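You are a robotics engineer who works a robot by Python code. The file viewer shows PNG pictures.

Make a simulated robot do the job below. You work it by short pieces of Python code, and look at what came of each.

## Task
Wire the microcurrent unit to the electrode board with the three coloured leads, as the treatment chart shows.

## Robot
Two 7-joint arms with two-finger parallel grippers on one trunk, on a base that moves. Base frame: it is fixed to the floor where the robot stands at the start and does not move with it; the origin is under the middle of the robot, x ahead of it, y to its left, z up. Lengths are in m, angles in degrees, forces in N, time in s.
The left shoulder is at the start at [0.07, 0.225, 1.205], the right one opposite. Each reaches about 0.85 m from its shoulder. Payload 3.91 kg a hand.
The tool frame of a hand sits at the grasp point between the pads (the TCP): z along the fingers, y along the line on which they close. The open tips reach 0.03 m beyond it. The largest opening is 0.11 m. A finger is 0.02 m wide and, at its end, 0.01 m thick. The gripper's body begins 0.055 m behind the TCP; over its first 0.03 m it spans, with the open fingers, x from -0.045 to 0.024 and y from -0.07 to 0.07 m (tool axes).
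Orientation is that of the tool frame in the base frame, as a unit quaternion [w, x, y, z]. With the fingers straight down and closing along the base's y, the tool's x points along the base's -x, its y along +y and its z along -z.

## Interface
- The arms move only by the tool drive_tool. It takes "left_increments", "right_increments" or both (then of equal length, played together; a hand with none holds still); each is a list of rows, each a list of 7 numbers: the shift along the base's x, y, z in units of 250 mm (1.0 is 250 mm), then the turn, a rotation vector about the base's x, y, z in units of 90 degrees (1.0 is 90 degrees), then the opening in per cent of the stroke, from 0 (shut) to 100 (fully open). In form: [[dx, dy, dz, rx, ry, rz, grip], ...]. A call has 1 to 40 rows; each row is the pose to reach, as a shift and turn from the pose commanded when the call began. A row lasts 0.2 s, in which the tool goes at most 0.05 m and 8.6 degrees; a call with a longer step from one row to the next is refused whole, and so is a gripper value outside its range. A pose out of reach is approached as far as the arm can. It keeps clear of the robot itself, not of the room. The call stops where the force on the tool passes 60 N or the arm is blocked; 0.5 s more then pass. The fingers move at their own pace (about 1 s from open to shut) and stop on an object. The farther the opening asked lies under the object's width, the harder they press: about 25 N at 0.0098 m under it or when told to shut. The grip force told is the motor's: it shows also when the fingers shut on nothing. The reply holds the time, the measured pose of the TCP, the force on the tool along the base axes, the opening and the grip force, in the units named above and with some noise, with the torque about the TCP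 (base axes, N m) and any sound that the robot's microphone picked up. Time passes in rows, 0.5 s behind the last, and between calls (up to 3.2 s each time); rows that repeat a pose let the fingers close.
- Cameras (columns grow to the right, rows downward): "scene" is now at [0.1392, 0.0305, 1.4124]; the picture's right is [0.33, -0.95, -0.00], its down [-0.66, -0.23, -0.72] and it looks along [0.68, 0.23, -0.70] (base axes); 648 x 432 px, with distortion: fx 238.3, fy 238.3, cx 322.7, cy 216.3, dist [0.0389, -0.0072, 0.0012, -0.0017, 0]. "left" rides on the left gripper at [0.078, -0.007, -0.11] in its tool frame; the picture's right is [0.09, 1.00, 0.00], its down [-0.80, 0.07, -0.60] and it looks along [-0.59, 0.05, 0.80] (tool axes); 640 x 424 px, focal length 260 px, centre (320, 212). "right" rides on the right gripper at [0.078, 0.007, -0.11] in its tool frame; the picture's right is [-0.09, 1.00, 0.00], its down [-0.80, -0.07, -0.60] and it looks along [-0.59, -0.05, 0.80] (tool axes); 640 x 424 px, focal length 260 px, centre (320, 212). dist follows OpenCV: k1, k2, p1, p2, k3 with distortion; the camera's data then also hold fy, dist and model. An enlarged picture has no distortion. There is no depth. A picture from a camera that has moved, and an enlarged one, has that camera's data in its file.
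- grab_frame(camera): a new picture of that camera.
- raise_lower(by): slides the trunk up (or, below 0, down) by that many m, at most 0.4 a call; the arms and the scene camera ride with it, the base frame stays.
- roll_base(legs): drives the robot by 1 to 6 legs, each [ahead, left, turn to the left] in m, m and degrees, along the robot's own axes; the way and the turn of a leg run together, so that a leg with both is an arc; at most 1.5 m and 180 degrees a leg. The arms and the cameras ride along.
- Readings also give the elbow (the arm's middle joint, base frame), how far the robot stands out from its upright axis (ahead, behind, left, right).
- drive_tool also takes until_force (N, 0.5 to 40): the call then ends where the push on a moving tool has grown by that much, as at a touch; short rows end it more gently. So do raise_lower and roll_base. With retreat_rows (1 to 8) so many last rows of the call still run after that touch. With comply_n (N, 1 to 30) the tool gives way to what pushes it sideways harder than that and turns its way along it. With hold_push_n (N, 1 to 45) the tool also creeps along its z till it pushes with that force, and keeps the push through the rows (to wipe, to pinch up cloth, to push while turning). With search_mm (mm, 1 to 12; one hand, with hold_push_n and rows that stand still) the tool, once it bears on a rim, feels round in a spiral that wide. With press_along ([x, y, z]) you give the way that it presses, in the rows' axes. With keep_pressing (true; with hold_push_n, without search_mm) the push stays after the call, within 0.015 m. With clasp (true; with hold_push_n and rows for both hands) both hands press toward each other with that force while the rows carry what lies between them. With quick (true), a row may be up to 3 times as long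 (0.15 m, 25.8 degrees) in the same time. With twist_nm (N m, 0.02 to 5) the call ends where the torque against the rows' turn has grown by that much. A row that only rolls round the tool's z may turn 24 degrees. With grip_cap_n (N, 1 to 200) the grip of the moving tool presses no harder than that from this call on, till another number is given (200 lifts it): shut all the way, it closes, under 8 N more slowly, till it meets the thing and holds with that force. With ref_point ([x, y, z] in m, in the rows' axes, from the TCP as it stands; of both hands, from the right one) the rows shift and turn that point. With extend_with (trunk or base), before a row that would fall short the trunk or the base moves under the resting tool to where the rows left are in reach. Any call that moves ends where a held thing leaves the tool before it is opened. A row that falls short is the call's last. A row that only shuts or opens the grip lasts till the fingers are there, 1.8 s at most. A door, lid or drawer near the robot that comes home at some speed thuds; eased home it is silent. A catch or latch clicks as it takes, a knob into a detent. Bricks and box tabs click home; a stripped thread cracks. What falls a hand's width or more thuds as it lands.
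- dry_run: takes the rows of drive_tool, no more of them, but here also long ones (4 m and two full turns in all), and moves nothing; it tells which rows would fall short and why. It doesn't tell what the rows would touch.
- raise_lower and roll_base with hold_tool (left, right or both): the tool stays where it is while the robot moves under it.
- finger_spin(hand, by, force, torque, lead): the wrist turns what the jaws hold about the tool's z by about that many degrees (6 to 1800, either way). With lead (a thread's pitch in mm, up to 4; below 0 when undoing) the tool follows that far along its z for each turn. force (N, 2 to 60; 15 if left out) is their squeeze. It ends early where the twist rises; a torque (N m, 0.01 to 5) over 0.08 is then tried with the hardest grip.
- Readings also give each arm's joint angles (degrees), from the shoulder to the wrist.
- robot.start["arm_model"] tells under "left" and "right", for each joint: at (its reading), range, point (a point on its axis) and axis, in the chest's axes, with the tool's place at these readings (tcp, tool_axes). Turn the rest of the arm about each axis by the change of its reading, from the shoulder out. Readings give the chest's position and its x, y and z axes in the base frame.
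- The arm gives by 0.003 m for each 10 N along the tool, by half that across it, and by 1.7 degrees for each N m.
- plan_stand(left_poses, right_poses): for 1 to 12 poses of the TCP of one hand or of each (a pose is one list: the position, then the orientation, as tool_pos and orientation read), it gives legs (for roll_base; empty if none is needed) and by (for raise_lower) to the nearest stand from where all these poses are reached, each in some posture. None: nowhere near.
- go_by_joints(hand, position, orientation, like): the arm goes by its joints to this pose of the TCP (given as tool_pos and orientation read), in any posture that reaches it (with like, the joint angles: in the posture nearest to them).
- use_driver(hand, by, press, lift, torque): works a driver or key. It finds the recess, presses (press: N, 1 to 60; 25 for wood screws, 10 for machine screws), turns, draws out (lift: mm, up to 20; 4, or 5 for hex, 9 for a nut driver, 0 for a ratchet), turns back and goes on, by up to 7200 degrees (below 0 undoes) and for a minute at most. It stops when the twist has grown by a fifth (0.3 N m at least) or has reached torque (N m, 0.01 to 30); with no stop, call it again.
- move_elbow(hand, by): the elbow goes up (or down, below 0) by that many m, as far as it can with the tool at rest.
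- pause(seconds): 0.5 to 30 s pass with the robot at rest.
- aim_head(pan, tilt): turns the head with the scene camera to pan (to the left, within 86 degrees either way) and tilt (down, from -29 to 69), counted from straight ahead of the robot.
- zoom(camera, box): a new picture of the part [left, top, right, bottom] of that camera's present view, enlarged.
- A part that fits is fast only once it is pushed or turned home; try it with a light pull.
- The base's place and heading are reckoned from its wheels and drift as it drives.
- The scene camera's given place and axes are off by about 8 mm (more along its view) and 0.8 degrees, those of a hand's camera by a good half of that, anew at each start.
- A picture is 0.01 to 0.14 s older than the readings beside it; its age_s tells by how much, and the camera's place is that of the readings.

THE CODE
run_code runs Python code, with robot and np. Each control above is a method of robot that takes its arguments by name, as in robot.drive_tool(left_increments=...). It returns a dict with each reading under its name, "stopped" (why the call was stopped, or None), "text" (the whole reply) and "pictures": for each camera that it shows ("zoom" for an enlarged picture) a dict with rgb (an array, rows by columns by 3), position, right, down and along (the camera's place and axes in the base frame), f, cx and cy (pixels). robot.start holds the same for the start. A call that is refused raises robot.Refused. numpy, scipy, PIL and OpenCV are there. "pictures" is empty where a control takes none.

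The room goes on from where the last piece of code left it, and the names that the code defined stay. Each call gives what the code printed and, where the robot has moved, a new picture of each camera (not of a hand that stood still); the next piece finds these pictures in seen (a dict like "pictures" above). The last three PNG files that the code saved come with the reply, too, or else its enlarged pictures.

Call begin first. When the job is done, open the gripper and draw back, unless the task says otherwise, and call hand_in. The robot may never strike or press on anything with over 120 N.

Request:
begin()

```text
The code runs in /workdir/runs/start0.
t: 0.0
left_tool_pos: [0.4353, 0.3331, 1.179]
left_orientation: [0.0, 0.0, 1.0, 0.0]
left_wrist_force: [-0.2, 0.2, 0.1]
left_wrist_torque: [-0.02, 0.02, -0.02]
left_grip_width: 0.11
left_gripper_force: 0.0
left_joint angles: [-11.8, 142.3, 23.6, 102.9, -78.9, 50.0, 125.2]
left_elbow: [0.1392, 0.4016, 1.4385]
right_tool_pos: [0.3018, -0.0585, 1.0962]
right_orientation: [-0.001, 0.0, 1.0, -0.002]
right_wrist_force: [-0.3, 0.1, 0.0]
right_wrist_torque: [0.0, -0.03, 0.0]
right_grip_width: 0.11
right_gripper_force: 0.1
right_joint angles: [125.0, 29.1, -87.6, 130.8, -83.6, 35.5, -165.6]
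right_elbow: [0.2912, -0.3536, 1.3598]
trunk travel left (down, up): [-0.7, 0.24]
robot x, y, heading: [-0.0006, 0.0002, -0.2]
stands out: [0.487, 0.265, 0.483, 0.413]
chest position: [0.0029, 0.002, 1.2041]
chest axes: [[1.0, 0.0, -0.0033], [0.0, 1.0, -0.0009], [0.0033, 0.0009, 1.0]]
head pan, tilt: [19.1, 44.1]
at 0 s; pictures: scene, right, left
```

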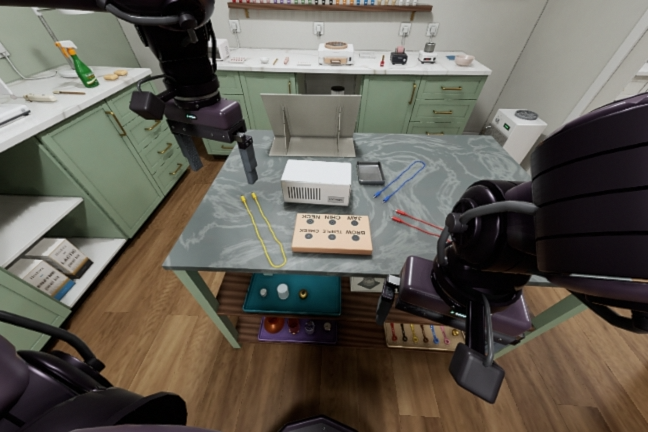

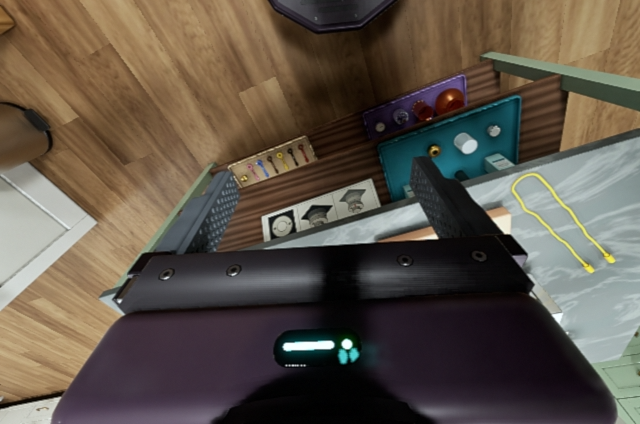

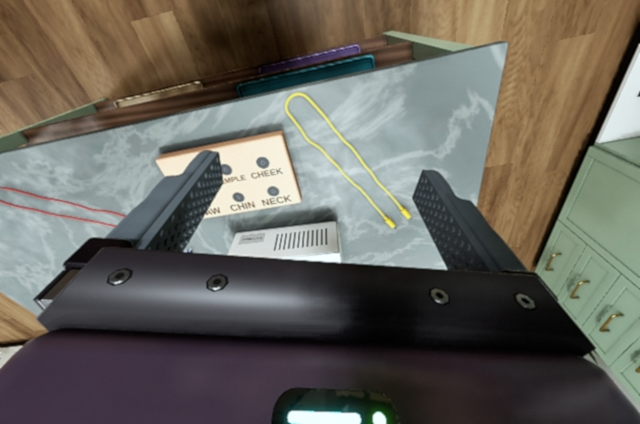

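```python
print(robot.start.keys())
print(robot.start['arm_model'])
r=robot.zoom(camera='scene',box=[220,80,460,280])
z=r['pictures']['zoom']
print({k:v for k,v in z.items() if k!='rgb'}, z['rgb'].shape)
print({k:v for k,v in robot.start['pictures']['scene'].items() if k!='rgb'})
r=robot.zoom(camera='scene',box=[270,150,390,260])
```

```text
dict_keys(['stopped', 'text', 't', 'left_tool_pos', 'left_orientation', 'left_wrist_force', 'left_wrist_torque', 'left_grip_width', 'left_gripper_force', 'left_joint angles', 'left_elbow', 'right_tool_pos', 'right_orientation', 'right_wrist_force', 'right_wrist_torque', 'right_grip_width', 'right_gripper_force', 'right_joint angles', 'right_elbow', 'trunk travel left (down, up)', 'robot x, y, heading', 'stands out', 'chest position', 'chest axes', 'head pan, tilt', 'pictures', 'arm_model'])
{'left': {'at': [-11.75, 142.27, 23.61, 102.94, -78.93, 49.97, 125.22], 'range': [[-66.0, 170.0], [-23.0, 147.0], [-147.0, 147.0], [2.0, 144.0], [-84.0, 84.0], [-115.0, 115.0], [-172.0, 172.0]], 'point': [[0.0661, 0.1539, 0.0005], [0.0661, 0.2239, 0.0006], [0.0803, 0.279, 0.0704], [0.1326, 0.401, 0.2343], [0.3928, 0.2844, 0.2158], [0.4261, 0.3314, 0.1678], [0.4264, 0.3315, 0.1128]], 'axis': [[0.0, -1.0, -0.0009], [0.9797, 0.0002, -0.2005], [-0.1585, -0.6113, -0.7754], [0.28, 0.7252, -0.629], [-0.3666, -0.5247, -0.7683], [-0.817, 0.5767, -0.004], [-0.0056, -0.0009, 1.0]], 'slides': [False, False, False, False, False, False, False], 'tcp': [0.4272, 0.3316, -0.0222], 'tool_axes': [[-1.0, 0.0, -0.0056], [0.0, 1.0, 0.0009], [0.0056, 0.0009, -1.0]]}, 'right': {'at': [124.97, 29.1, -87.63, 130.83, -83.62, 35.54, -165.58], 'range': [[-66.0, 170.0], [-23.0, 147.0], [-147.0, 147.0], [2.0, 144.0], [-84.0, 84.0], [-115.0, 115.0], [-172.0, 172.0]], 'point': [[0.0661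, -0.1561, 0.0003], [0.0661, -0.2261, 0.0002], [0.1304, -0.2699, 0.0454], [0.2879, -0.3546, 0.1573], [0.251, -0.0717, 0.1432], [0.2935, -0.0608, 0.0824], [0.2939, -0.0607, 0.0274]], 'axis': [[0.0, -1.0, -0.0009], [0.5758, 0.0007, -0.8176], [0.7144, -0.4868, 0.5027], [-0.5917, -0.0369, 0.8053], [0.7847, 0.2022, 0.5859], [-0.2491, 0.9685, -0.0006], [0.0056, 0.0008, -1.0]], 'slides': [False, False, False, False, False, False, False], 'tcp': [0.2946, -0.0606, -0.1076], 'tool_axes': [[-1.0, 0.0, -0.0056], [0.0, 1.0, 0.0008], [0.0056, 0.0008, -1.0]]}}
{'position': array([0.1392, 0.0305, 1.4124]), 'right': array([ 3.264e-01, -9.452e-01, -2.000e-04]), 'down': array([-0.6599, -0.2277, -0.716 ]), 'along': array([ 0.6767,  0.2339, -0.6981]), 'f': 523.8, 'cx': 286.2, 'cy': 296.7, 'age_s': 0.038} (436, 648, 3)
{'position': array([0.1392, 0.0305, 1.4124]), 'right': array([ 3.264e-01, -9.452e-01, -2.000e-04]), 'down': array([-0.6599, -0.2277, -0.716 ]), 'along': array([ 0.6767,  0.2339, -0.6981]), 'f': 238.3, 'cx': 322.7, 'cy': 216.3, 'fy': 238.3, 'dist': array([ 0.0389, -0.0072,  0.0012, -0.0017,  0.    ]), 'model': 'radial', 'age_s': 0.038}
at 0 s; pictures: 002_zoom.png, 003_zoom.png
```

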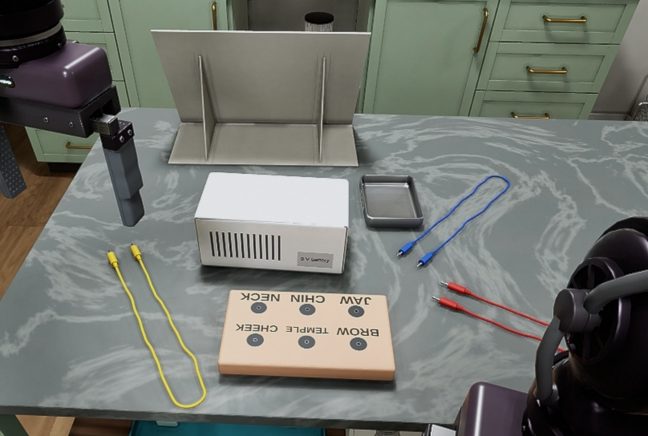

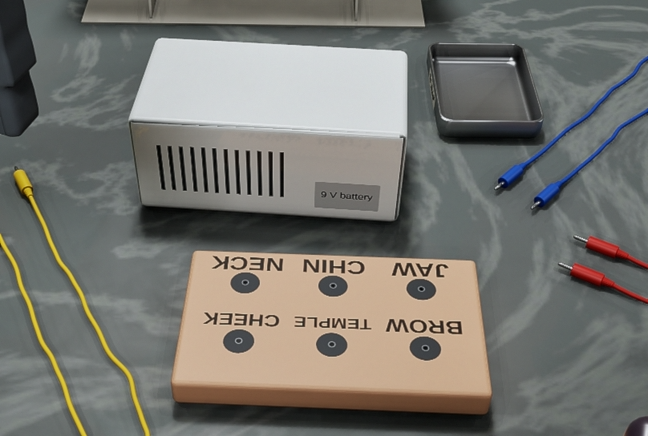

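```python
import cv2, json
from PIL import Image
from scipy.spatial.transform import Rotation as Rot
def save(p,name):
    Image.fromarray(p['rgb'] if isinstance(p,dict) else p).save(name)
def ray(p,u,v):
    if 'dist' in p:
        K=np.array([[p['f'],0,p['cx']],[0,p.get('fy',p['f']),p['cy']],[0,0,1]])
        x,y=cv2.undistortPoints(np.array([[[u,v]]],float),K,np.array(p['dist']))[0,0]
    else:
        x=(u-p['cx'])/p['f']; y=(v-p['cy'])/p['f']
    d=np.array(p['along'])+x*np.array(p['right'])+y*np.array(p['down'])
    return np.array(p['position']),d/np.linalg.norm(d)
def onz(p,u,v,z):
    o,d=ray(p,u,v); return o+d*(z-o[2])/d[2]
def proj(p,P):
    d=np.array(P)-np.array(p['position'])
    c=np.array([d@p['right'],d@p['down'],d@p['along']])
    if 'dist' in p:
        K=np.array([[p['f'],0,p['cx']],[0,p.get('fy',p['f']),p['cy']],[0,0,1]])
        return cv2.projectPoints(c[None],np.zeros(3),np.zeros(3),K,np.array(p['dist']))[0][0,0]
    return np.array([p['cx']+p['f']*c[0]/c[2],p['cy']+p['f']*c[1]/c[2]])
def tri(obs):
    A=np.zeros((3,3));b=np.zeros(3);rs=[]
    for p,u,v in obs:
        o,d=ray(p,u,v);M=np.eye(3)-np.outer(d,d);A+=M;b+=M@o;rs.append((o,M))
    X=np.linalg.solve(A,b)
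    return X,[round(float(np.linalg.norm(M@(X-o))),4) for o,M in rs]
S0=robot.start['pictures']
print(tri([(S0['scene'],243,198),(S0['left'],406,214),(S0['right'],609,258)]))
print(tri([(S0['scene'],254,196),(S0['left'],391,224),(S0['right'],589,268)]))
print(tri([(S0['scene'],163,268),(S0['left'],508,42)]))
looks={}
for pan in (75,-75):
    r=robot.aim_head(pan=pan,tilt=35)
    looks[pan]=robot.grab_frame(camera='scene')['pictures']['scene']
    save(looks[pan],f'look{pan}.png')
r=robot.aim_head(pan=15,tilt=25)
```

```text
(array([0.71613694, 0.56463512, 0.79488763]), [0.0123, 0.0073, 0.0056])
(array([0.74863788, 0.53678819, 0.79229188]), [0.0089, 0.005, 0.004])
(array([0.36260825, 0.60813663, 0.81308619]), [0.0086, 0.0086])
at 6 s; pictures: scene, look75.png, look-75.png
```

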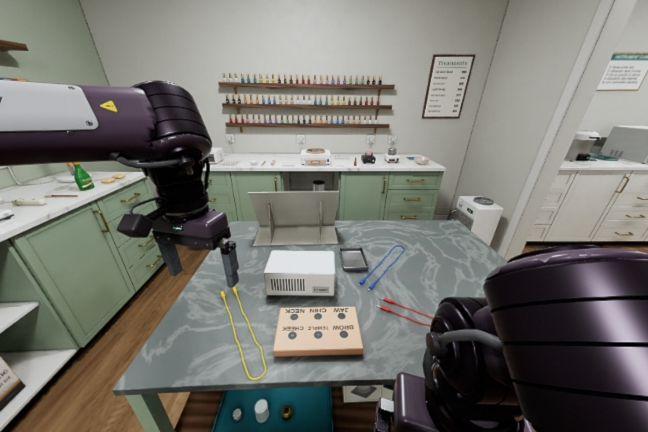

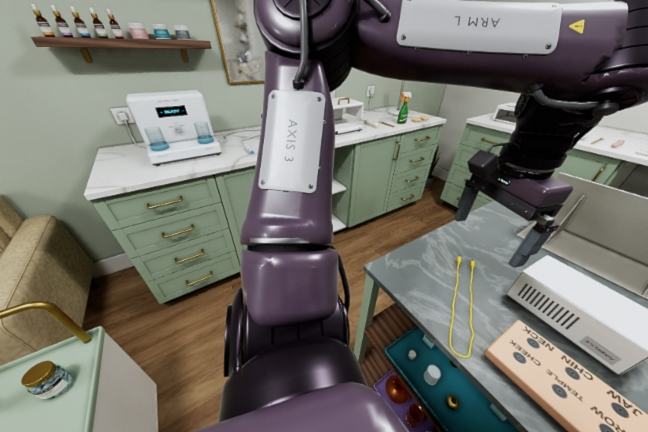

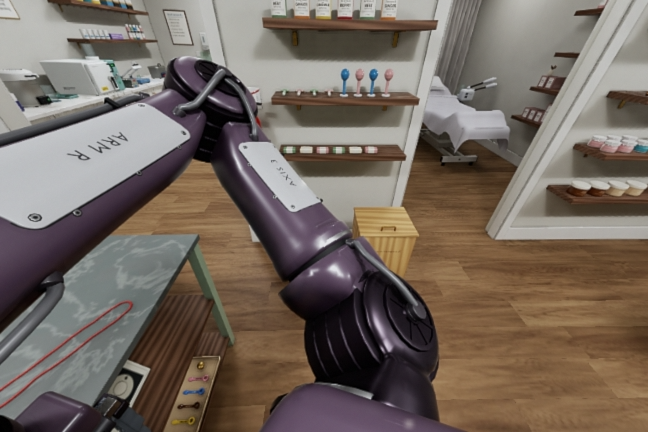

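```python
s=S0['scene']; H=0.79
L15=seen['scene']
for n,(p,u,v,z) in {
'near-left':(s,163,268,H),'far-left':(s,240,130,H),'far-right':(s,491,136,H),
'near-left2':(looks[75],364,266,H),'near-right':(looks[-75],199,236,H),'far-right2':(looks[-75],108,236,H),
'far-left3':(L15,222,222,H),'far-right3':(L15,459,221,H),'near-left3':(L15,113,392,H),
'legNL':(s,235,348,0),'legNR':(looks[-75],231,344,0),
'leftcab1':(looks[75],160,304,0),'leftcab2':(looks[75],240,275,0),'leftcab3':(looks[75],352,228,0),'leftcab4':(looks[75],418,201,0),
'leftcabS1':(s,62,320,0),'leftcabS2':(s,128,237,0),'leftcabS3':(s,188,170,0),
'backcab1':(s,207,156,0),'backcab2':(looks[75],440,203,0),'backcabtopR':(s,490,70,0.9),'backcabtopL':(s,218,66,.9),
'purifier top':(s,545,124,.65),'purifier top2':(s,500,109,.65),'doorpost':(L15,520,256,0),
'wallR1':(looks[-75],253,242,0),'wallR2':(looks[-75],490,238,0),'hamper':(looks[-75],400,280,0),'hamperTop':(looks[-75],360,237,.5),
'cart':(looks[75],102,328,.8),
'board1':(s,292,248,H+.02),'board2':(s,372,250,H+.02),'board3':(s,368,216,H+.02),'board4':(s,297,213,H+.02),
'unitbase1':(s,283,203,H),'unitbase2':(s,349,206,H),'stand1':(s,268,155,H),'stand2':(s,356,157,H)}.items():
    print(n,onz(p,u,v,z).round(3))
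r=robot.zoom(camera='scene',box=[400,130,648,300])
r=robot.zoom(camera='scene',box=[40,130,290,330])
```

```text
near-left [0.375 0.621 0.79 ]
far-left [1.271 0.934 0.79 ]
far-right [ 1.656 -0.439  0.79 ]
near-left2 [0.374 0.632 0.79 ]
near-right [ 0.765 -0.701  0.79 ]
far-right2 [ 1.113 -0.61   0.79 ]
far-left3 [1.262 0.962 0.79 ]
far-right3 [ 1.654 -0.438  0.79 ]
near-left3 [0.378 0.625 0.79 ]
legNL [0.4   0.617 0.   ]
legNR [ 0.781 -0.663  0.   ]
leftcab1 [-0.724  1.35   0.   ]
leftcab2 [-0.214  1.464  0.   ]
leftcab3 [0.823 1.787 0.   ]
leftcab4 [1.723 2.06  0.   ]
leftcabS1 [0.225 1.632 0.   ]
leftcabS2 [0.813 1.833 0.   ]
leftcabS3 [1.706 2.056 0.   ]
backcab1 [2.006 2.057 0.   ]
backcab2 [1.933 1.958 0.   ]
backcabtopR [ 2.619 -0.502  0.9  ]
backcabtopL [2.04  1.602 0.9  ]
purifier top [ 2.321 -0.933  0.65 ]
purifier top2 [ 2.548 -0.679  0.65 ]
doorpost [ 2.727 -1.406  0.   ]
wallR1 [ 1.099 -1.506  0.   ]
wallR2 [-0.968 -2.128  0.   ]
hamper [-0.179 -1.405  0.   ]
hamperTop [ 0.144 -1.219  0.5  ]
cart [-0.4    0.607  0.8  ]
board1 [0.555 0.277 0.81 ]
board2 [0.63  0.035 0.81 ]
board3 [0.778 0.078 0.81 ]
board4 [0.709 0.327 0.81 ]
unitbase1 [0.763 0.412 0.79 ]
unitbase2 [0.831 0.161 0.79 ]
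stand1 [1.072 0.645 0.79 ]
stand2 [1.199 0.22  0.79 ]
at 6 s; pictures: 010_zoom.png, 011_zoom.png
```

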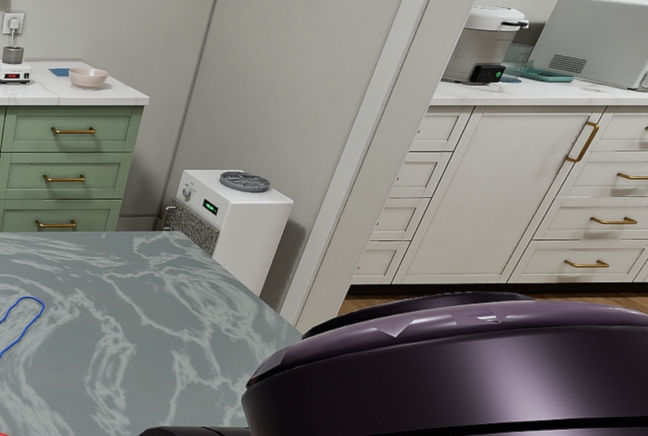

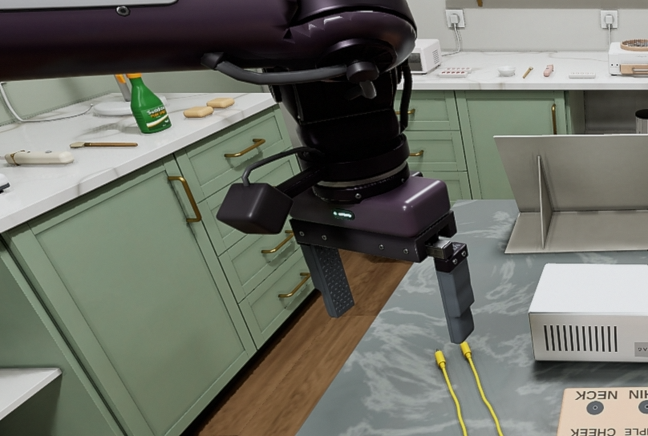

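```python
TH=np.radians(16.3)
EA=np.array([np.cos(TH),np.sin(TH),0]);EB=np.array([-np.sin(TH),np.cos(TH),0]);EZ=np.array([0,0,1.])
def room(P): return np.array([P@EA,P@EB,P[2]])
def base(a,b,z): return a*EA+b*EB+z*EZ
def show(r,keys=None):
    for k,v in r.items():
        if k in('text','pictures','arm_model'):continue
        if keys is None or any(x in k for x in keys): print(k,v)
r=robot.raise_lower(by=0.15); print(r['text'])
for pan,tilt in ((0,69),(55,45),(86,60)):
    r=robot.aim_head(pan=pan,tilt=tilt)
    looks[(pan,tilt)]=robot.grab_frame(camera='scene')['pictures']['scene']
    save(looks[(pan,tilt)],f'look{pan}_{tilt}.png')
r=robot.aim_head(pan=15,tilt=45)
```

```text
t: 8.9
left_tool_pos: [0.4353, 0.3348, 1.3291]
left_orientation: [0.0, 0.0, 1.0, -0.001]
left_wrist_force: [0.2, 0.6, 0.3]
left_wrist_torque: [0.0, 0.02, 0.0]
left_grip_width: 0.11
left_gripper_force: 0.2
left_joint angles: [-11.7, 142.3, 23.4, 103.1, -78.8, 50.0, 125.3]
left_elbow: [0.1364, 0.4031, 1.5917]
right_tool_pos: [0.3032, -0.0587, 1.2437]
right_orientation: [-0.001, 0.0, 1.0, -0.002]
right_wrist_force: [0.1, 0.1, -0.5]
right_wrist_torque: [0.0, 0.0, 0.0]
right_grip_width: 0.11
right_gripper_force: 0.1
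right_joint angles: [124.8, 29.1, -87.7, 130.9, -83.6, 35.5, -165.5]
right_elbow: [0.292, -0.3516, 1.5107]
trunk travel left (down, up): [-0.85, 0.09]
robot x, y, heading: [-0.0006, 0.0002, -0.2]
stands out: [0.487, 0.265, 0.483, 0.413]
chest position: [0.0055, 0.0013, 1.3548]
chest axes: [[1.0, 0.0, -0.0035], [0.0, 1.0, -0.001], [0.0035, 0.001, 1.0]]
head pan, tilt: [15.1, 24.9]
at 15 s; pictures: scene, right, left, look0_69.png, look55_45.png, look86_60.png
```

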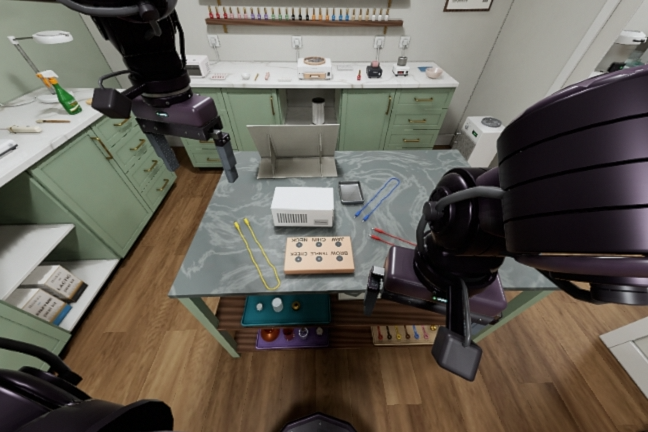

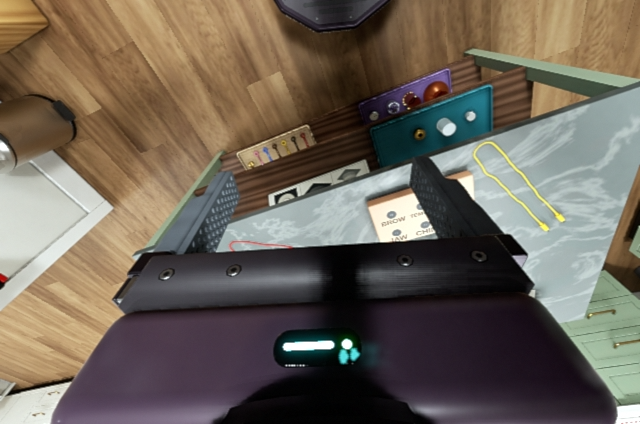

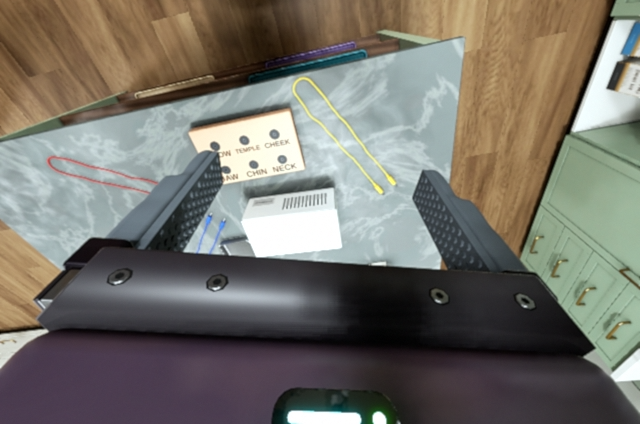

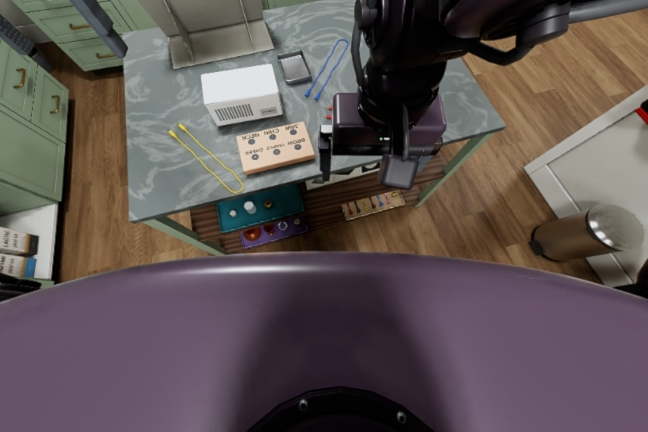

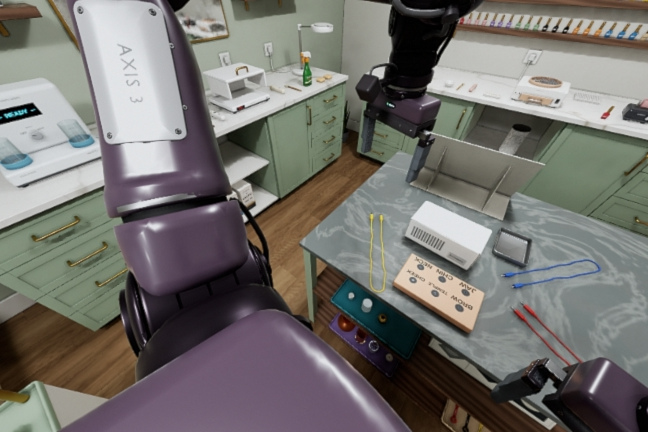

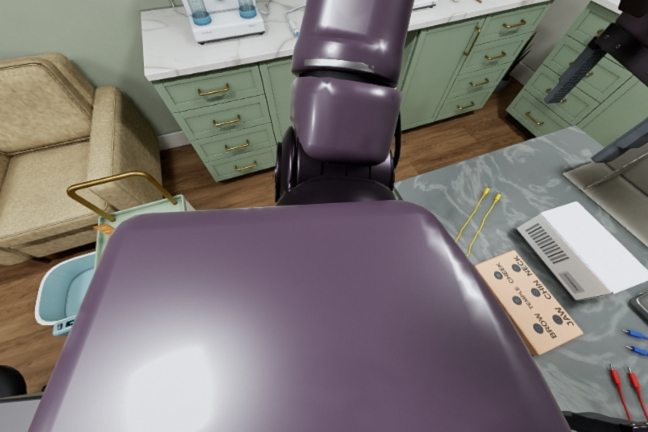

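```python
a=looks[75];b=looks[(86,60)];c=looks[(55,45)];d=seen['scene'];e=looks[(0,69)]
def T(n,obs):
    X,res=tri(obs);print(n,room(X).round(3),res);return X
T('cart corner',[(a,102,328),(b,183,196),(c,37,381)])
for z in (.6,.7,.8,.9): print(z,room(onz(a,102,328,z)).round(3),room(onz(b,183,196,z)).round(3),room(onz(c,37,381,z)).round(3))
T('table NL',[(s,163,268),(d,168,295),(c,301,242),(e,129,222),(a,364,266),(seen['left'],464,38),(S0['left'],508,42)])
T('table FL',[(s,240,130),(d,232,150),(c,402,152),(b,574,127)])
T('counter L near corner',[(a,84,196),(b,145,76)])
T('counter L far corner',[(a,447,119),(c,349,76),(s,151,69)])
for n,(p,u,v,z) in {'NL':(d,168,295,.79),'FL':(d,232,150,.79),'FR':(d,459,150,.79),'NR':(d,560,290,.79),'NR2':(e,504,127,.79),
 'cabL':(d,177,176,0),'cabL2':(d,128,253,0),'cabL3':(d,68,335,0),'cabB':(d,196,168,0),'cabB2':(b,506,111,0),'ctrL':(b,145,76,.9),'ctrL2':(c,349,76,.9),'ctrB':(d,459,83,.9),'ctrB2':(d,200,81,.9),
 'wallR':(e,524,168,0),'bin':(e,532,243,0)}.items():
    print(n,room(onz(p,u,v,z)).round(3))
print(room(onz(seen['right'],328,32,0.1)),room(onz(seen['right'],328,32,0.3)))
```

```text
cart corner [-0.32   0.912  0.583] [0.0027, 0.0014, 0.0033]
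0.6 [-0.314  0.895  0.6  ] [-0.314  0.899  0.6  ] [-0.309  0.897  0.6  ]
0.7 [-0.264  0.795  0.7  ] [-0.273  0.809  0.7  ] [-0.264  0.808  0.7  ]
0.8 [-0.214  0.695  0.8  ] [-0.231  0.719  0.8  ] [-0.219  0.719  0.8  ]
0.9 [-0.163  0.595  0.9  ] [-0.189  0.629  0.9  ] [-0.175  0.63   0.9  ]
table NL [0.521 0.478 0.821] [0.01, 0.0074, 0.009, 0.007, 0.0055, 0.0084, 0.0098]
table FL [1.285 0.442 0.889] [0.0167, 0.0202, 0.0122, 0.0151]
counter L near corner [-0.289  1.362  0.903] [0.0021, 0.0021]
counter L far corner [2.167 1.379 0.914] [0.0084, 0.0036, 0.0072]
NL [0.544 0.496 0.79 ]
FL [1.498 0.514 0.79 ]
FR [ 1.463 -0.893  0.79 ]
NR [ 0.533 -0.837  0.79 ]
NR2 [ 0.541 -0.876  0.79 ]
cabL [2.343 1.514 0.   ]
cabL2 [1.321 1.478 0.   ]
cabL3 [0.723 1.497 0.   ]
cabB [2.495 1.365 0.   ]
cabB2 [2.466 1.37  0.   ]
ctrL [-0.289  1.37   0.9  ]
ctrL2 [2.21  1.403 0.9  ]
ctrB [ 2.35 -1.22  0.9 ]
ctrB2 [2.448 0.974 0.9  ]
wallR [ 0.629 -1.716  0.   ]
bin [ 0.121 -1.446  0.   ]
[ 0.24554526 -0.09933529  0.1       ] [ 0.23832813 -0.1015544   0.3       ]
at 15 s; pictures: none, as the robot has not moved
```

```python
def state():
    return robot.pause(seconds=0.5)
def legs_to(cur,targets):
    # cur: x,y,heading (base frame); targets: list of (x,y,heading): pure translations, then pure turns
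    x,y,h=cur;legs=[]
    for tx,ty,th in targets:
        dx,dy=tx-x,ty-y;hr=np.radians(h)
        if np.hypot(dx,dy)>0.003: legs.append([float(dx*np.cos(hr)+dy*np.sin(hr)),float(-dx*np.sin(hr)+dy*np.cos(hr)),0.])
        dh=(th-h+180)%360-180
        if abs(dh)>0.3: legs.append([0.,0.,float(dh)])
        x,y,h=tx,ty,th
    return legs
def goroom(targets):
    cur=state()['robot x, y, heading']
    t=[(*base(a,b,0)[:2],h+np.degrees(TH)) for a,b,h in targets]
    legs=legs_to(cur,t);print(np.round(legs,3))
    r=robot.roll_base(legs=legs)
    x,y,h=r['robot x, y, heading'];print('stopped',r['stopped'],'room',room(np.array([x,y,0])).round(3),h-np.degrees(TH))
    return r
r=goroom([(0.11,0,0),(0.13,0.6,0)])
robot.aim_head(pan=10,tilt=45)
```

```text
[[ 0.106  0.031  0.   ]
 [ 0.     0.    16.5  ]
 [ 0.02   0.6    0.   ]]
stopped None room [0.126 0.593 0.   ] 0.6999999999999993
at 23 s; pictures: scene, right, left
```

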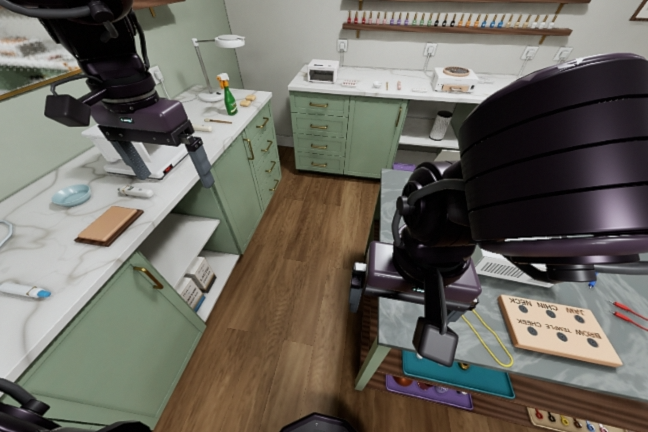

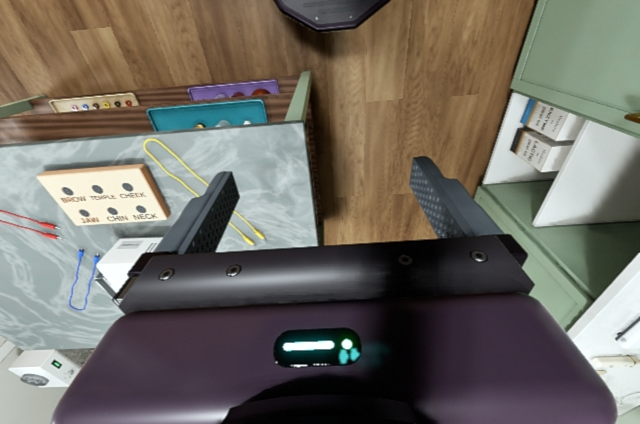

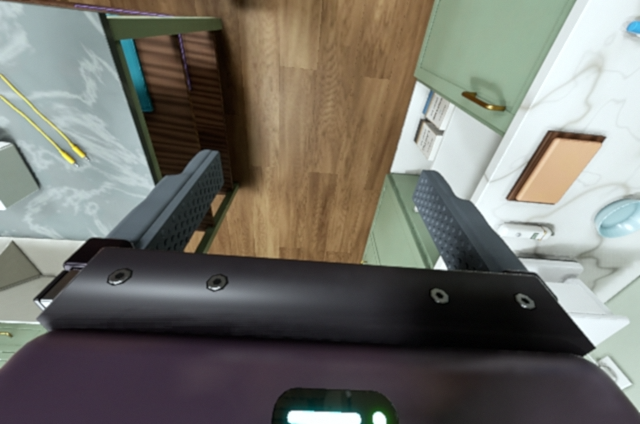

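```python
f=seen['scene']
T('lamp head',[(c,322,26),(f,230,41),(d,52,37)])
T('spray',[(c,306,55),(f,224,78),(d,47,77)])
for n,(p,u,v,z) in {'FL':(f,382,169,.79),'NL':(f,379,343,.79),'ctr':(f,272,93,.9),'ctr2':(f,135,250,.9),'cabfloor':(f,205,325,0),'backctr':(f,289,86,.9),'backcab':(f,297,170,0)}.items():
    print(n,room(onz(p,u,v,z)).round(3))
r=goroom([(0.17,0.91,0),(1.0,0.91,0)])
robot.aim_head(pan=-10,tilt=45)
```

```text
lamp head [1.934 1.502 1.266] [0.0079, 0.008, 0.0016]
spray [1.701 1.469 1.127] [0.0062, 0.0032, 0.0032]
FL [1.45  0.496 0.79 ]
NL [0.531 0.493 0.79 ]
ctr [2.172 1.379 0.9  ]
ctr2 [0.637 1.323 0.9  ]
cabfloor [0.706 1.446 0.   ]
backctr [2.358 1.295 0.9  ]
backcab [2.46  1.327 0.   ]
[[ 0.048  0.316  0.   ]
 [ 0.     0.    -0.7  ]
 [ 0.83  -0.     0.   ]]
stopped None room [0.994 0.919 0.   ] 0.6999999999999993
at 32 s; pictures: scene, right, left
```

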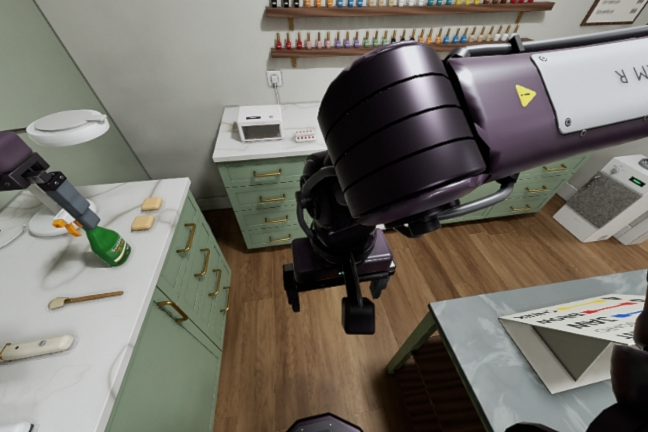

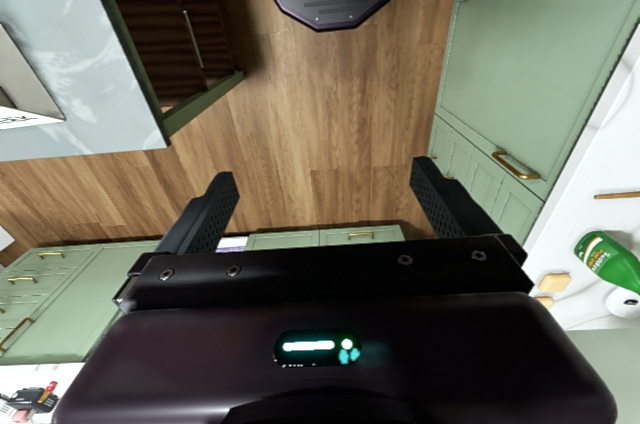

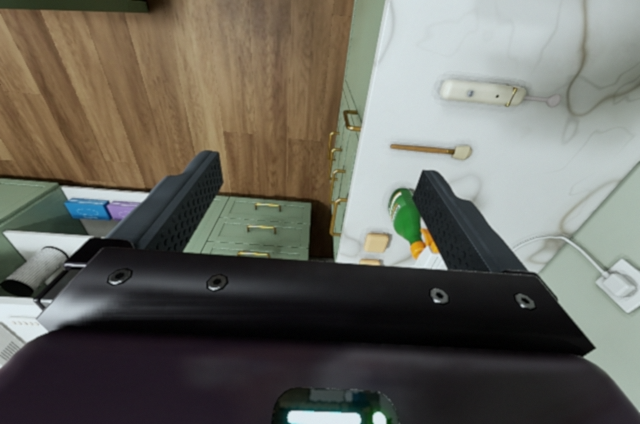

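```python
def q2R(q): return Rot.from_quat([q[1],q[2],q[3],q[0]])
def R2q(R):
    q=R.as_quat();return [float(q[3]),float(q[0]),float(q[1]),float(q[2])]
GR={'left':100,'right':100}
LAST={}
def pose(hand,r=None):
    r=r or state();return np.array(r[hand+'_tool_pos']),q2R(r[hand+'_orientation'])
def mkrows(p0,R0,way,grip,step=0.03,ang=7.):
    rows=[];pp,RR=p0,R0
    for p1,R1 in way:
        p1=pp if p1 is None else np.array(p1,float);R1=RR if R1 is None else R1
        rv=(R1*RR.inv()).as_rotvec()
        n=max(1,int(np.ceil(max(np.linalg.norm(p1-pp)/step,np.degrees(np.linalg.norm(rv))/ang))))
        for i in range(1,n+1):
            p=pp+(p1-pp)*i/n;R=Rot.from_rotvec(rv*i/n)*RR
            rows.append([*((p-p0)/0.25),*(np.degrees((R*R0.inv()).as_rotvec())/90),grip])
        pp,RR=p1,R1
    return [[float(x) for x in row] for row in rows]
def move(hand,p=None,R=None,grip=None,way=None,step=0.03,ang=7.,hold=0,dry=False,quiet=False,**kw):
    if grip is not None and not dry: GR[hand]=grip
    p0,R0=pose(hand)
    way=way or [(p,R)]
    rows=mkrows(p0,R0,way,GR[hand],step,ang);rows+=[rows[-1]]*hold
    if dry:
        return robot.dry_run(**{hand+'_increments':rows[:40]})['text']
    assert len(rows)<=40,len(rows)
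    r=robot.drive_tool(**{hand+'_increments':rows},**kw)
    LAST['r']=r
    if not quiet: rep(hand,r)
    return r
def rep(hand,r):
    print(hand,'pos',r[hand+'_tool_pos'],'q',r[hand+'_orientation'],'F',r[hand+'_wrist_force'],'w',r[hand+'_grip_width'],r[hand+'_gripper_force'],'stopped:',r['stopped'])
    extra=[l for l in r['text'].split('\n') if not l.startswith(('left_','right_','t:','trunk travel','robot x','stands out','chest','head pan'))]
    if extra: print('   ',extra)
def rb(x,y,z,r=None):
    X,Y,h=(r or state())['robot x, y, heading'];h=np.radians(h)
    return np.array([X+x*np.cos(h)-y*np.sin(h),Y+x*np.sin(h)+y*np.cos(h),z])
r=goroom([(1.0,0.91,-90)])
print(move('right',rb(0.40,-0.36,1.30),dry=True))
r=move('right',rb(0.40,-0.36,1.30))
print(r['text'])
robot.aim_head(pan=0,tilt=45)
```

```text
[[ 7.00e-03 -9.00e-03  0.00e+00]
 [ 0.00e+00  0.00e+00 -9.07e+01]]
stopped None room [0.998 0.909 0.   ] -89.8
right hand would fall short: row 3, 4, 5, 6, 7, 8, 9, 10, 11 (row 3: joint 1, 7 at its end (1 is at the shoulder); short by 0.014 m and 0.0 degrees; another posture of the arm reaches the last pose; with extend_with the robot looks for a place from which the rows are in reach)
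right pos [0.6711, 0.8063, 1.2586] q [-0.002, 0.599, 0.801, 0.0] F [0.2, 0.2, 0.2] w 0.11 0.1 stopped: None
    ['right hand out of reach, approached as far as the arm can: row 3 (row 3: joint 1, 7 at its end (1 is at the shoulder); short by 0.012 m and 0.0 degrees)', "right joints allow a turn about the tool's z of: [350.0, 0.0]"]
t: 41.4
left_tool_pos: [1.15, 0.8337, 1.3283]
left_orientation: [-0.001, 0.596, 0.803, 0.0]
left_wrist_force: [0.6, 0.7, -0.1]
left_wrist_torque: [-0.03, 0.0, -0.02]
left_grip_width: 0.11
left_gripper_force: 0.0
left_joint angles: [-11.7, 142.4, 23.5, 102.9, -78.8, 50.2, 125.2]
left_elbow: [1.1282, 1.1416, 1.5884]
right_tool_pos: [0.6711, 0.8063, 1.2586]
right_orientation: [-0.002, 0.599, 0.801, 0.0]
right_wrist_force: [0.2, 0.2, 0.2]
right_wrist_torque: [0.06, -0.01, 0.0]
right_grip_width: 0.11
right_gripper_force: 0.1
right_joint angles: [170.5, 30.0, -136.1, 136.3, -45.5, 48.6, -172.0]
right_elbow: [0.3937, 0.9248, 1.6155]
right hand out of reach, approached as far as the arm can: row 3 (row 3: joint 1, 7 at its end (1 is at the shoulder); short by 0.012 m and 0.0 degrees)
right joints allow a turn about the tool's z of: [350.0, 0.0]
trunk travel left (down, up): [-0.85, 0.09]
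robot x, y, heading: [0.7031, 1.1523, -73.4]
stands out: [0.487, 0.265, 0.482, 0.439]
chest position: [0.7066, 1.1508, 1.3543]
chest axes: [[0.2886, -0.9574, -0.0029], [0.9574, 0.2886, -0.0005], [0.0013, -0.0027, 1.0]]
head pan, tilt: [-10.0, 45.1]
at 42 s; pictures: scene, right, left
```

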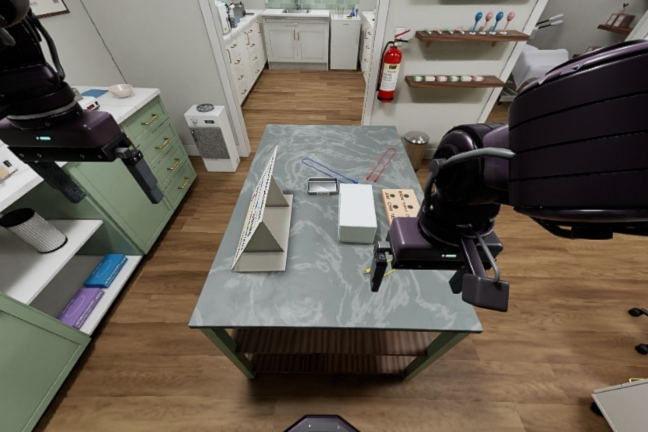

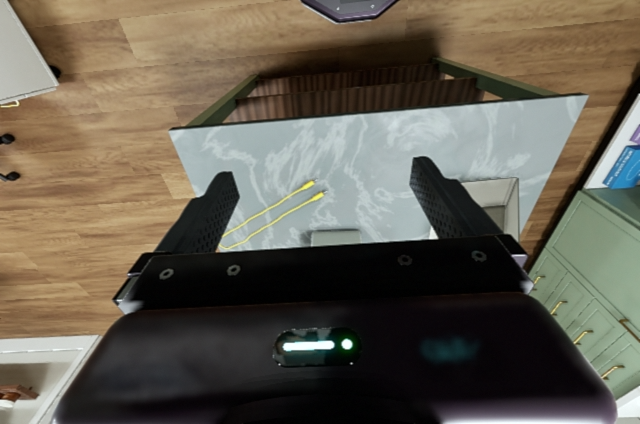

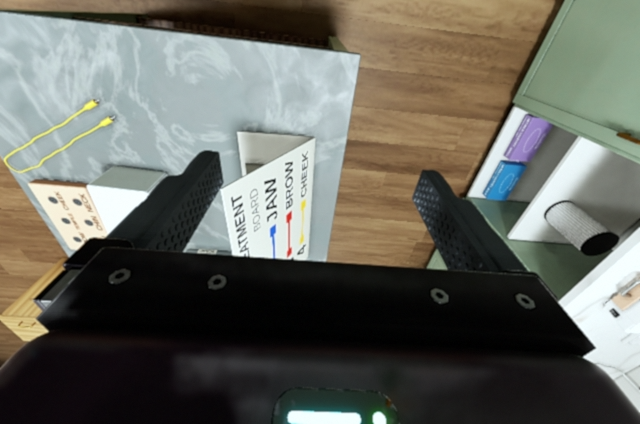

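```python
V1=dict(seen)
r=goroom([(1.8,0.89,-90)])
robot.aim_head(pan=-35,tilt=40)
V2=robot.grab_frame(camera='scene')['pictures']['scene'];save(V2,'v2.png')
```

```text
[[ 0.023  0.802  0.   ]
 [ 0.     0.    -0.3  ]]
stopped None room [1.809 0.898 0.   ] -89.6
at 49 s; pictures: scene, right, left, v2.png
```

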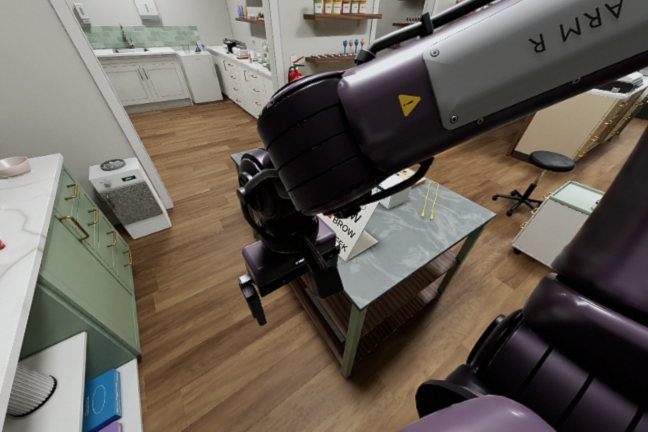

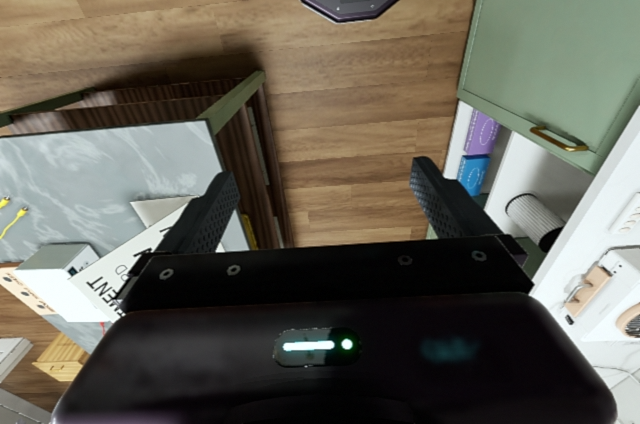

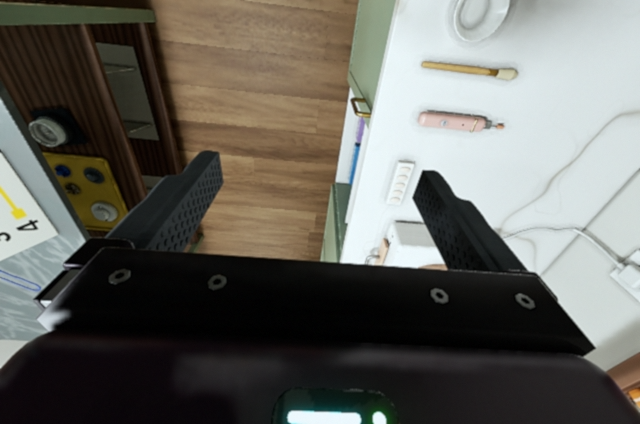

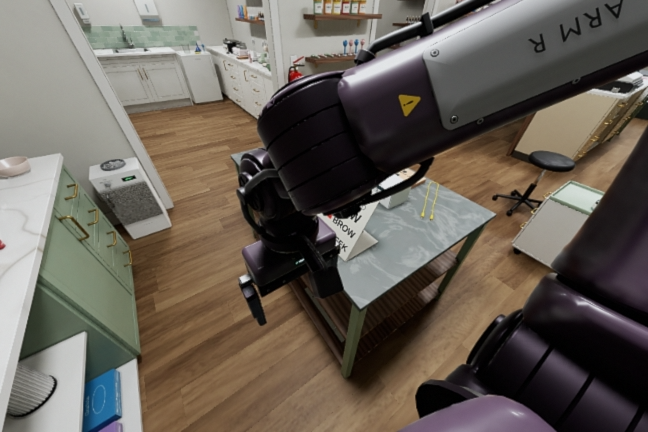

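```python
r=goroom([(1.81,0.80,-150)])
robot.aim_head(pan=15,tilt=35)
V2=robot.grab_frame(camera='scene')['pictures']['scene']
u,v=proj(V2,base(1.15,0.12,0.88));print(u,v)
Z1=robot.zoom(camera='scene',box=[int(u-90),int(v-60),int(u+90),int(v+60)])['pictures']['zoom']
```

```text
[[  0.098   0.      0.   ]
 [  0.      0.    -60.4  ]]
stopped None room [1.813 0.801 0.   ] -150.8
313.95095229045046 240.89351322644768
at 55 s; pictures: scene, right, left, 048_zoom.png
```

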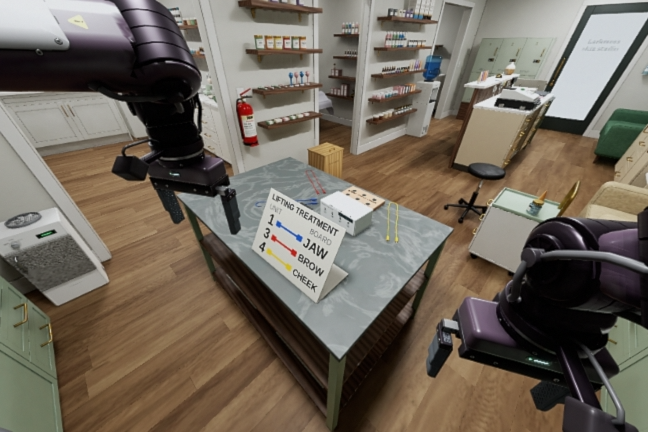

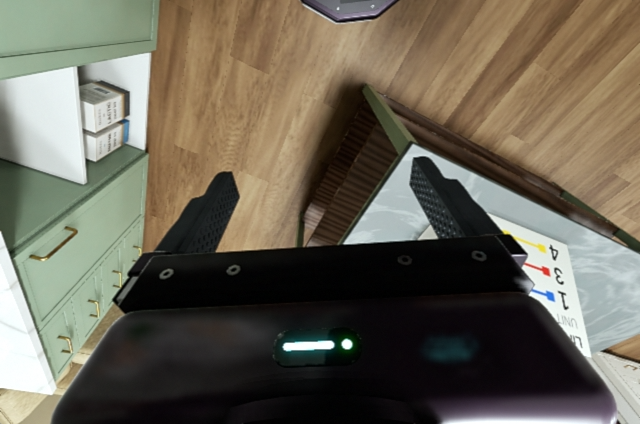

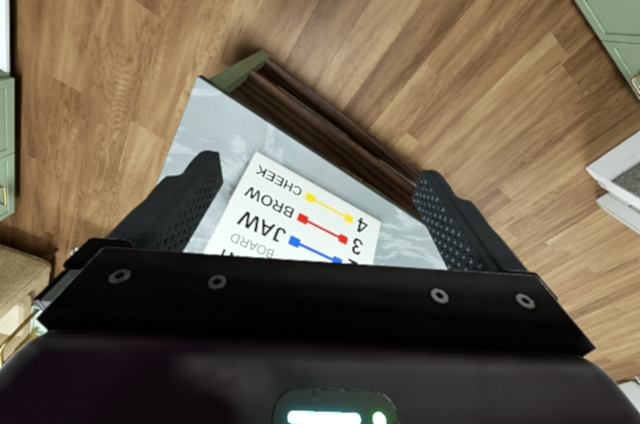

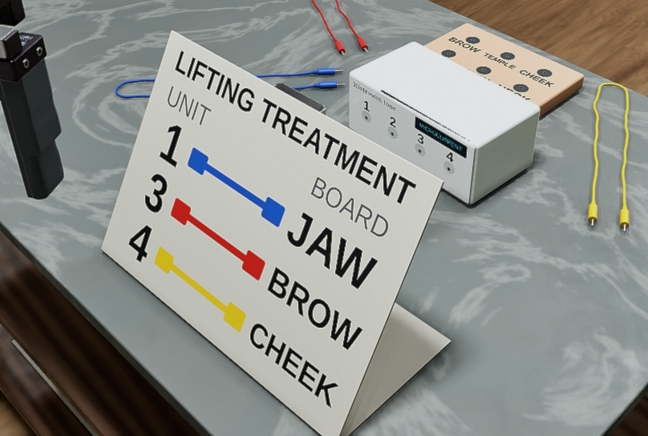

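```python
Z2=robot.zoom(camera='scene',box=[310,180,400,240])['pictures']['zoom']
Z3=robot.zoom(camera='scene',box=[365,200,425,250])['pictures']['zoom']
V2=seen['scene']
```

```text
at 55 s; pictures: 050_zoom.png, 051_zoom.png
```

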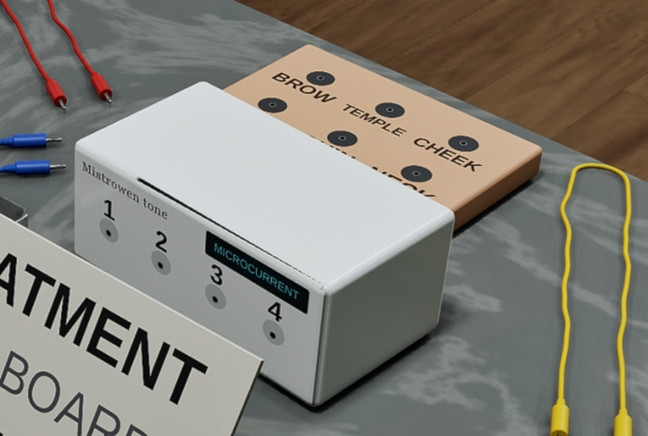

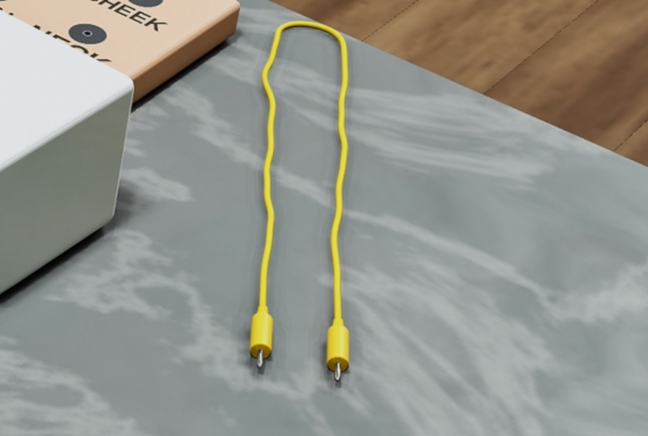

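```python
from scipy.optimize import least_squares
AM=robot.start['arm_model']
def rodr(ax,t):
    K=np.array([[0,-ax[2],ax[1]],[ax[2],0,-ax[0]],[-ax[1],ax[0],0]]);return np.eye(3)+np.sin(t)*K+(1-np.cos(t))*K@K
MOD={h:dict(at=np.array(m['at']),rng=np.array(m['range']),pt=np.array(m['point']),ax=np.array([np.array(a)/np.linalg.norm(a) for a in m['axis']]),tcp=np.array(m['tcp']),R=Rot.from_matrix(np.array(m['tool_axes']).T).as_matrix()) for h,m in AM.items()}
def fk(h,q):
    m=MOD[h];R=np.eye(3);t=np.zeros(3);pts=[];axs=[]
    for i in range(7):
        pts.append(R@m['pt'][i]+t);axs.append(R@m['ax'][i])
        Ri=rodr(m['ax'][i],np.radians(q[i]-m['at'][i]));t=R@(m['pt'][i]-Ri@m['pt'][i])+t;R=R@Ri
    return R@m['tcp']+t,R@m['R'],np.array(pts),np.array(axs)
def chest(r): return np.array(r['chest position']),np.array(r['chest axes']).T
def ik(h,p,R,q0,it=60,margin=3,center=0.0):
    m=MOD[h];q=np.array(q0,float);lo=m['rng'][:,0]+margin;hi=m['rng'][:,1]-margin;mid=(lo+hi)/2;half=(hi-lo)/2
    for k in range(it):
        P,RR,pts,axs=fk(h,q)
        e=np.r_[p-P,0.2*Rot.from_matrix(R@RR.T).as_rotvec()]
        J=np.r_[np.cross(axs,P-pts).T,0.2*axs.T]
        free=np.ones(7)
        for _ in range(2):
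            Jf=J*free;Ji=Jf.T@np.linalg.inv(Jf@Jf.T+1e-4*np.eye(6));dq=Ji@e
            if center and k<it-8: dq+=free*((np.eye(7)-Ji@Jf)@(-center*((q-mid)/half)**5))
            blk=((q<=lo+1e-6)&(dq<0))|((q>=hi-1e-6)&(dq>0))
            if not blk.any():break
            free[blk]=0
        dq=np.degrees(dq);dq*=min(1,20/max(1e-9,np.abs(dq).max()))
        q=np.clip(q+dq,lo,hi)
        if not center and np.linalg.norm(e)<2e-4:break
    P,RR,pts,axs=fk(h,q)
    return q,np.linalg.norm(np.r_[p-P,0.2*Rot.from_matrix(R@RR.T).as_rotvec()])
def margin(h,q):
    r=MOD[h]['rng'];return np.minimum(q-r[:,0],r[:,1]-q).min()
r=state();cp,cR=chest(r)
for h in('left','right'):
    P,RR,pts,_=fk(h,r[h+'_joint angles']);print(cp+cR@P,r[h+'_tool_pos'],cp+cR@pts[3],r[h+'_elbow'])
    print(np.round(fk(h,np.zeros(7))[2],3),np.round(fk(h,np.zeros(7))[3],2),np.round(fk(h,np.zeros(7))[1],2))
# geometry from this view (rough)
for n,(u,v) in {'front bottom +b':(316,406),'back bottom +b':(438,328),'yellow1':(560,420)}.items(): print(n,room(onz(Z2,u,v,.79)).round(3))
pa=room(onz(Z2,316,406,.79))[0]
def onplane(p,u,v,n,d):
    o,dd=ray(p,u,v);return o+dd*(d-o@n)/(dd@n)
for n,(u,v) in {'s1':(109,233),'s2':(161,265),'s3':(215,299),'s4':(274,335),'top+b':(326,285),'top-b':(75,142)}.items(): print(n,room(onplane(Z2,u,v,EA,pa)).round(3))
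for n,(u,v) in {'brow':(320,78),'temple':(389,110),'cheek':(463,143),'jaw':(272,105),'chin':(341,138),'neck':(415,173)}.items(): print(n,room(onz(Z2,u,v,.815)).round(3))
for n,(u,v) in {'chartBR':(345,436),'chartBL':(102,250),'standback':(451,342)}.items(): print(n,room(onz(Z1,u,v,.79)).round(3))
T('chart top +b',[(Z1,443,181),(V1['scene'],250,218),(s,260,94),(d,247,125)])
T('chart top -b',[(Z1,173,31),(V1['scene'],277,144),(s,361,95),(d,339,124)])
```

```text
[1.45354323 0.73829199 1.33088807] [1.4507, 0.735, 1.3302] [1.70897497 0.8994625  1.58830236] [1.7099, 0.8983, 1.5885]
[[ 0.066  0.154  0.   ]
 [ 0.066  0.224  0.001]
 [ 0.066  0.224 -0.089]
 [ 0.087  0.224 -0.299]
 [ 0.068  0.224 -0.584]
 [ 0.068  0.224 -0.659]
 [ 0.068  0.224 -0.714]] [[ 0. -1. -0.]
 [ 1.  0.  0.]
 [-0. -0.  1.]
 [ 0. -1. -0.]
 [ 1. -0.  0.]
 [-0. -1. -0.]
 [-0. -0.  1.]] [[-1.  0.  0.]
 [ 0.  1.  0.]
 [-0.  0. -1.]]
[1.19994905 1.14356518 1.25865571] [1.1961, 1.1396, 1.2577] [1.16938207 1.44135627 1.61504418] [1.1662, 1.4421, 1.6119]
[[ 0.066 -0.156  0.   ]
 [ 0.066 -0.226  0.   ]
 [ 0.066 -0.226 -0.09 ]
 [ 0.087 -0.226 -0.3  ]
 [ 0.068 -0.226 -0.585]
 [ 0.068 -0.226 -0.66 ]
 [ 0.068 -0.226 -0.715]] [[ 0. -1. -0.]
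 [-1. -0. -0.]
 [ 0.  0. -1.]
 [-0. -1. -0.]
 [-1. -0. -0.]
 [ 0. -1. -0.]
 [ 0.  0. -1.]] [[-1.  0.  0.]
 [ 0.  1.  0.]
 [-0.  0. -1.]]
front bottom +b [0.911 0.164 0.79 ]
back bottom +b [0.774 0.174 0.79 ]
yellow1 [0.803 0.297 0.79 ]
s1 [ 0.911 -0.04   0.843]
s2 [0.911 0.014 0.839]
s3 [0.911 0.067 0.835]
s4 [0.911 0.123 0.831]
top+b [0.911 0.163 0.896]
top-b [ 0.911 -0.076  0.908]
brow [ 0.565 -0.104  0.815]
temple [ 0.569 -0.024  0.815]
cheek [0.571 0.055 0.815]
jaw [ 0.634 -0.104  0.815]
chin [ 0.637 -0.025  0.815]
neck [0.639 0.054 0.815]
chartBR [1.304 0.305 0.79 ]
chartBL [ 1.326 -0.129  0.79 ]
standback [1.126 0.304 0.79 ]
chart top +b [1.201 0.307 1.081] [0.0196, 0.0093, 0.0067, 0.009]
chart top -b [ 1.191 -0.112  1.082] [0.0122, 0.0027, 0.0042, 0.0067]
at 56 s; pictures: scene
```

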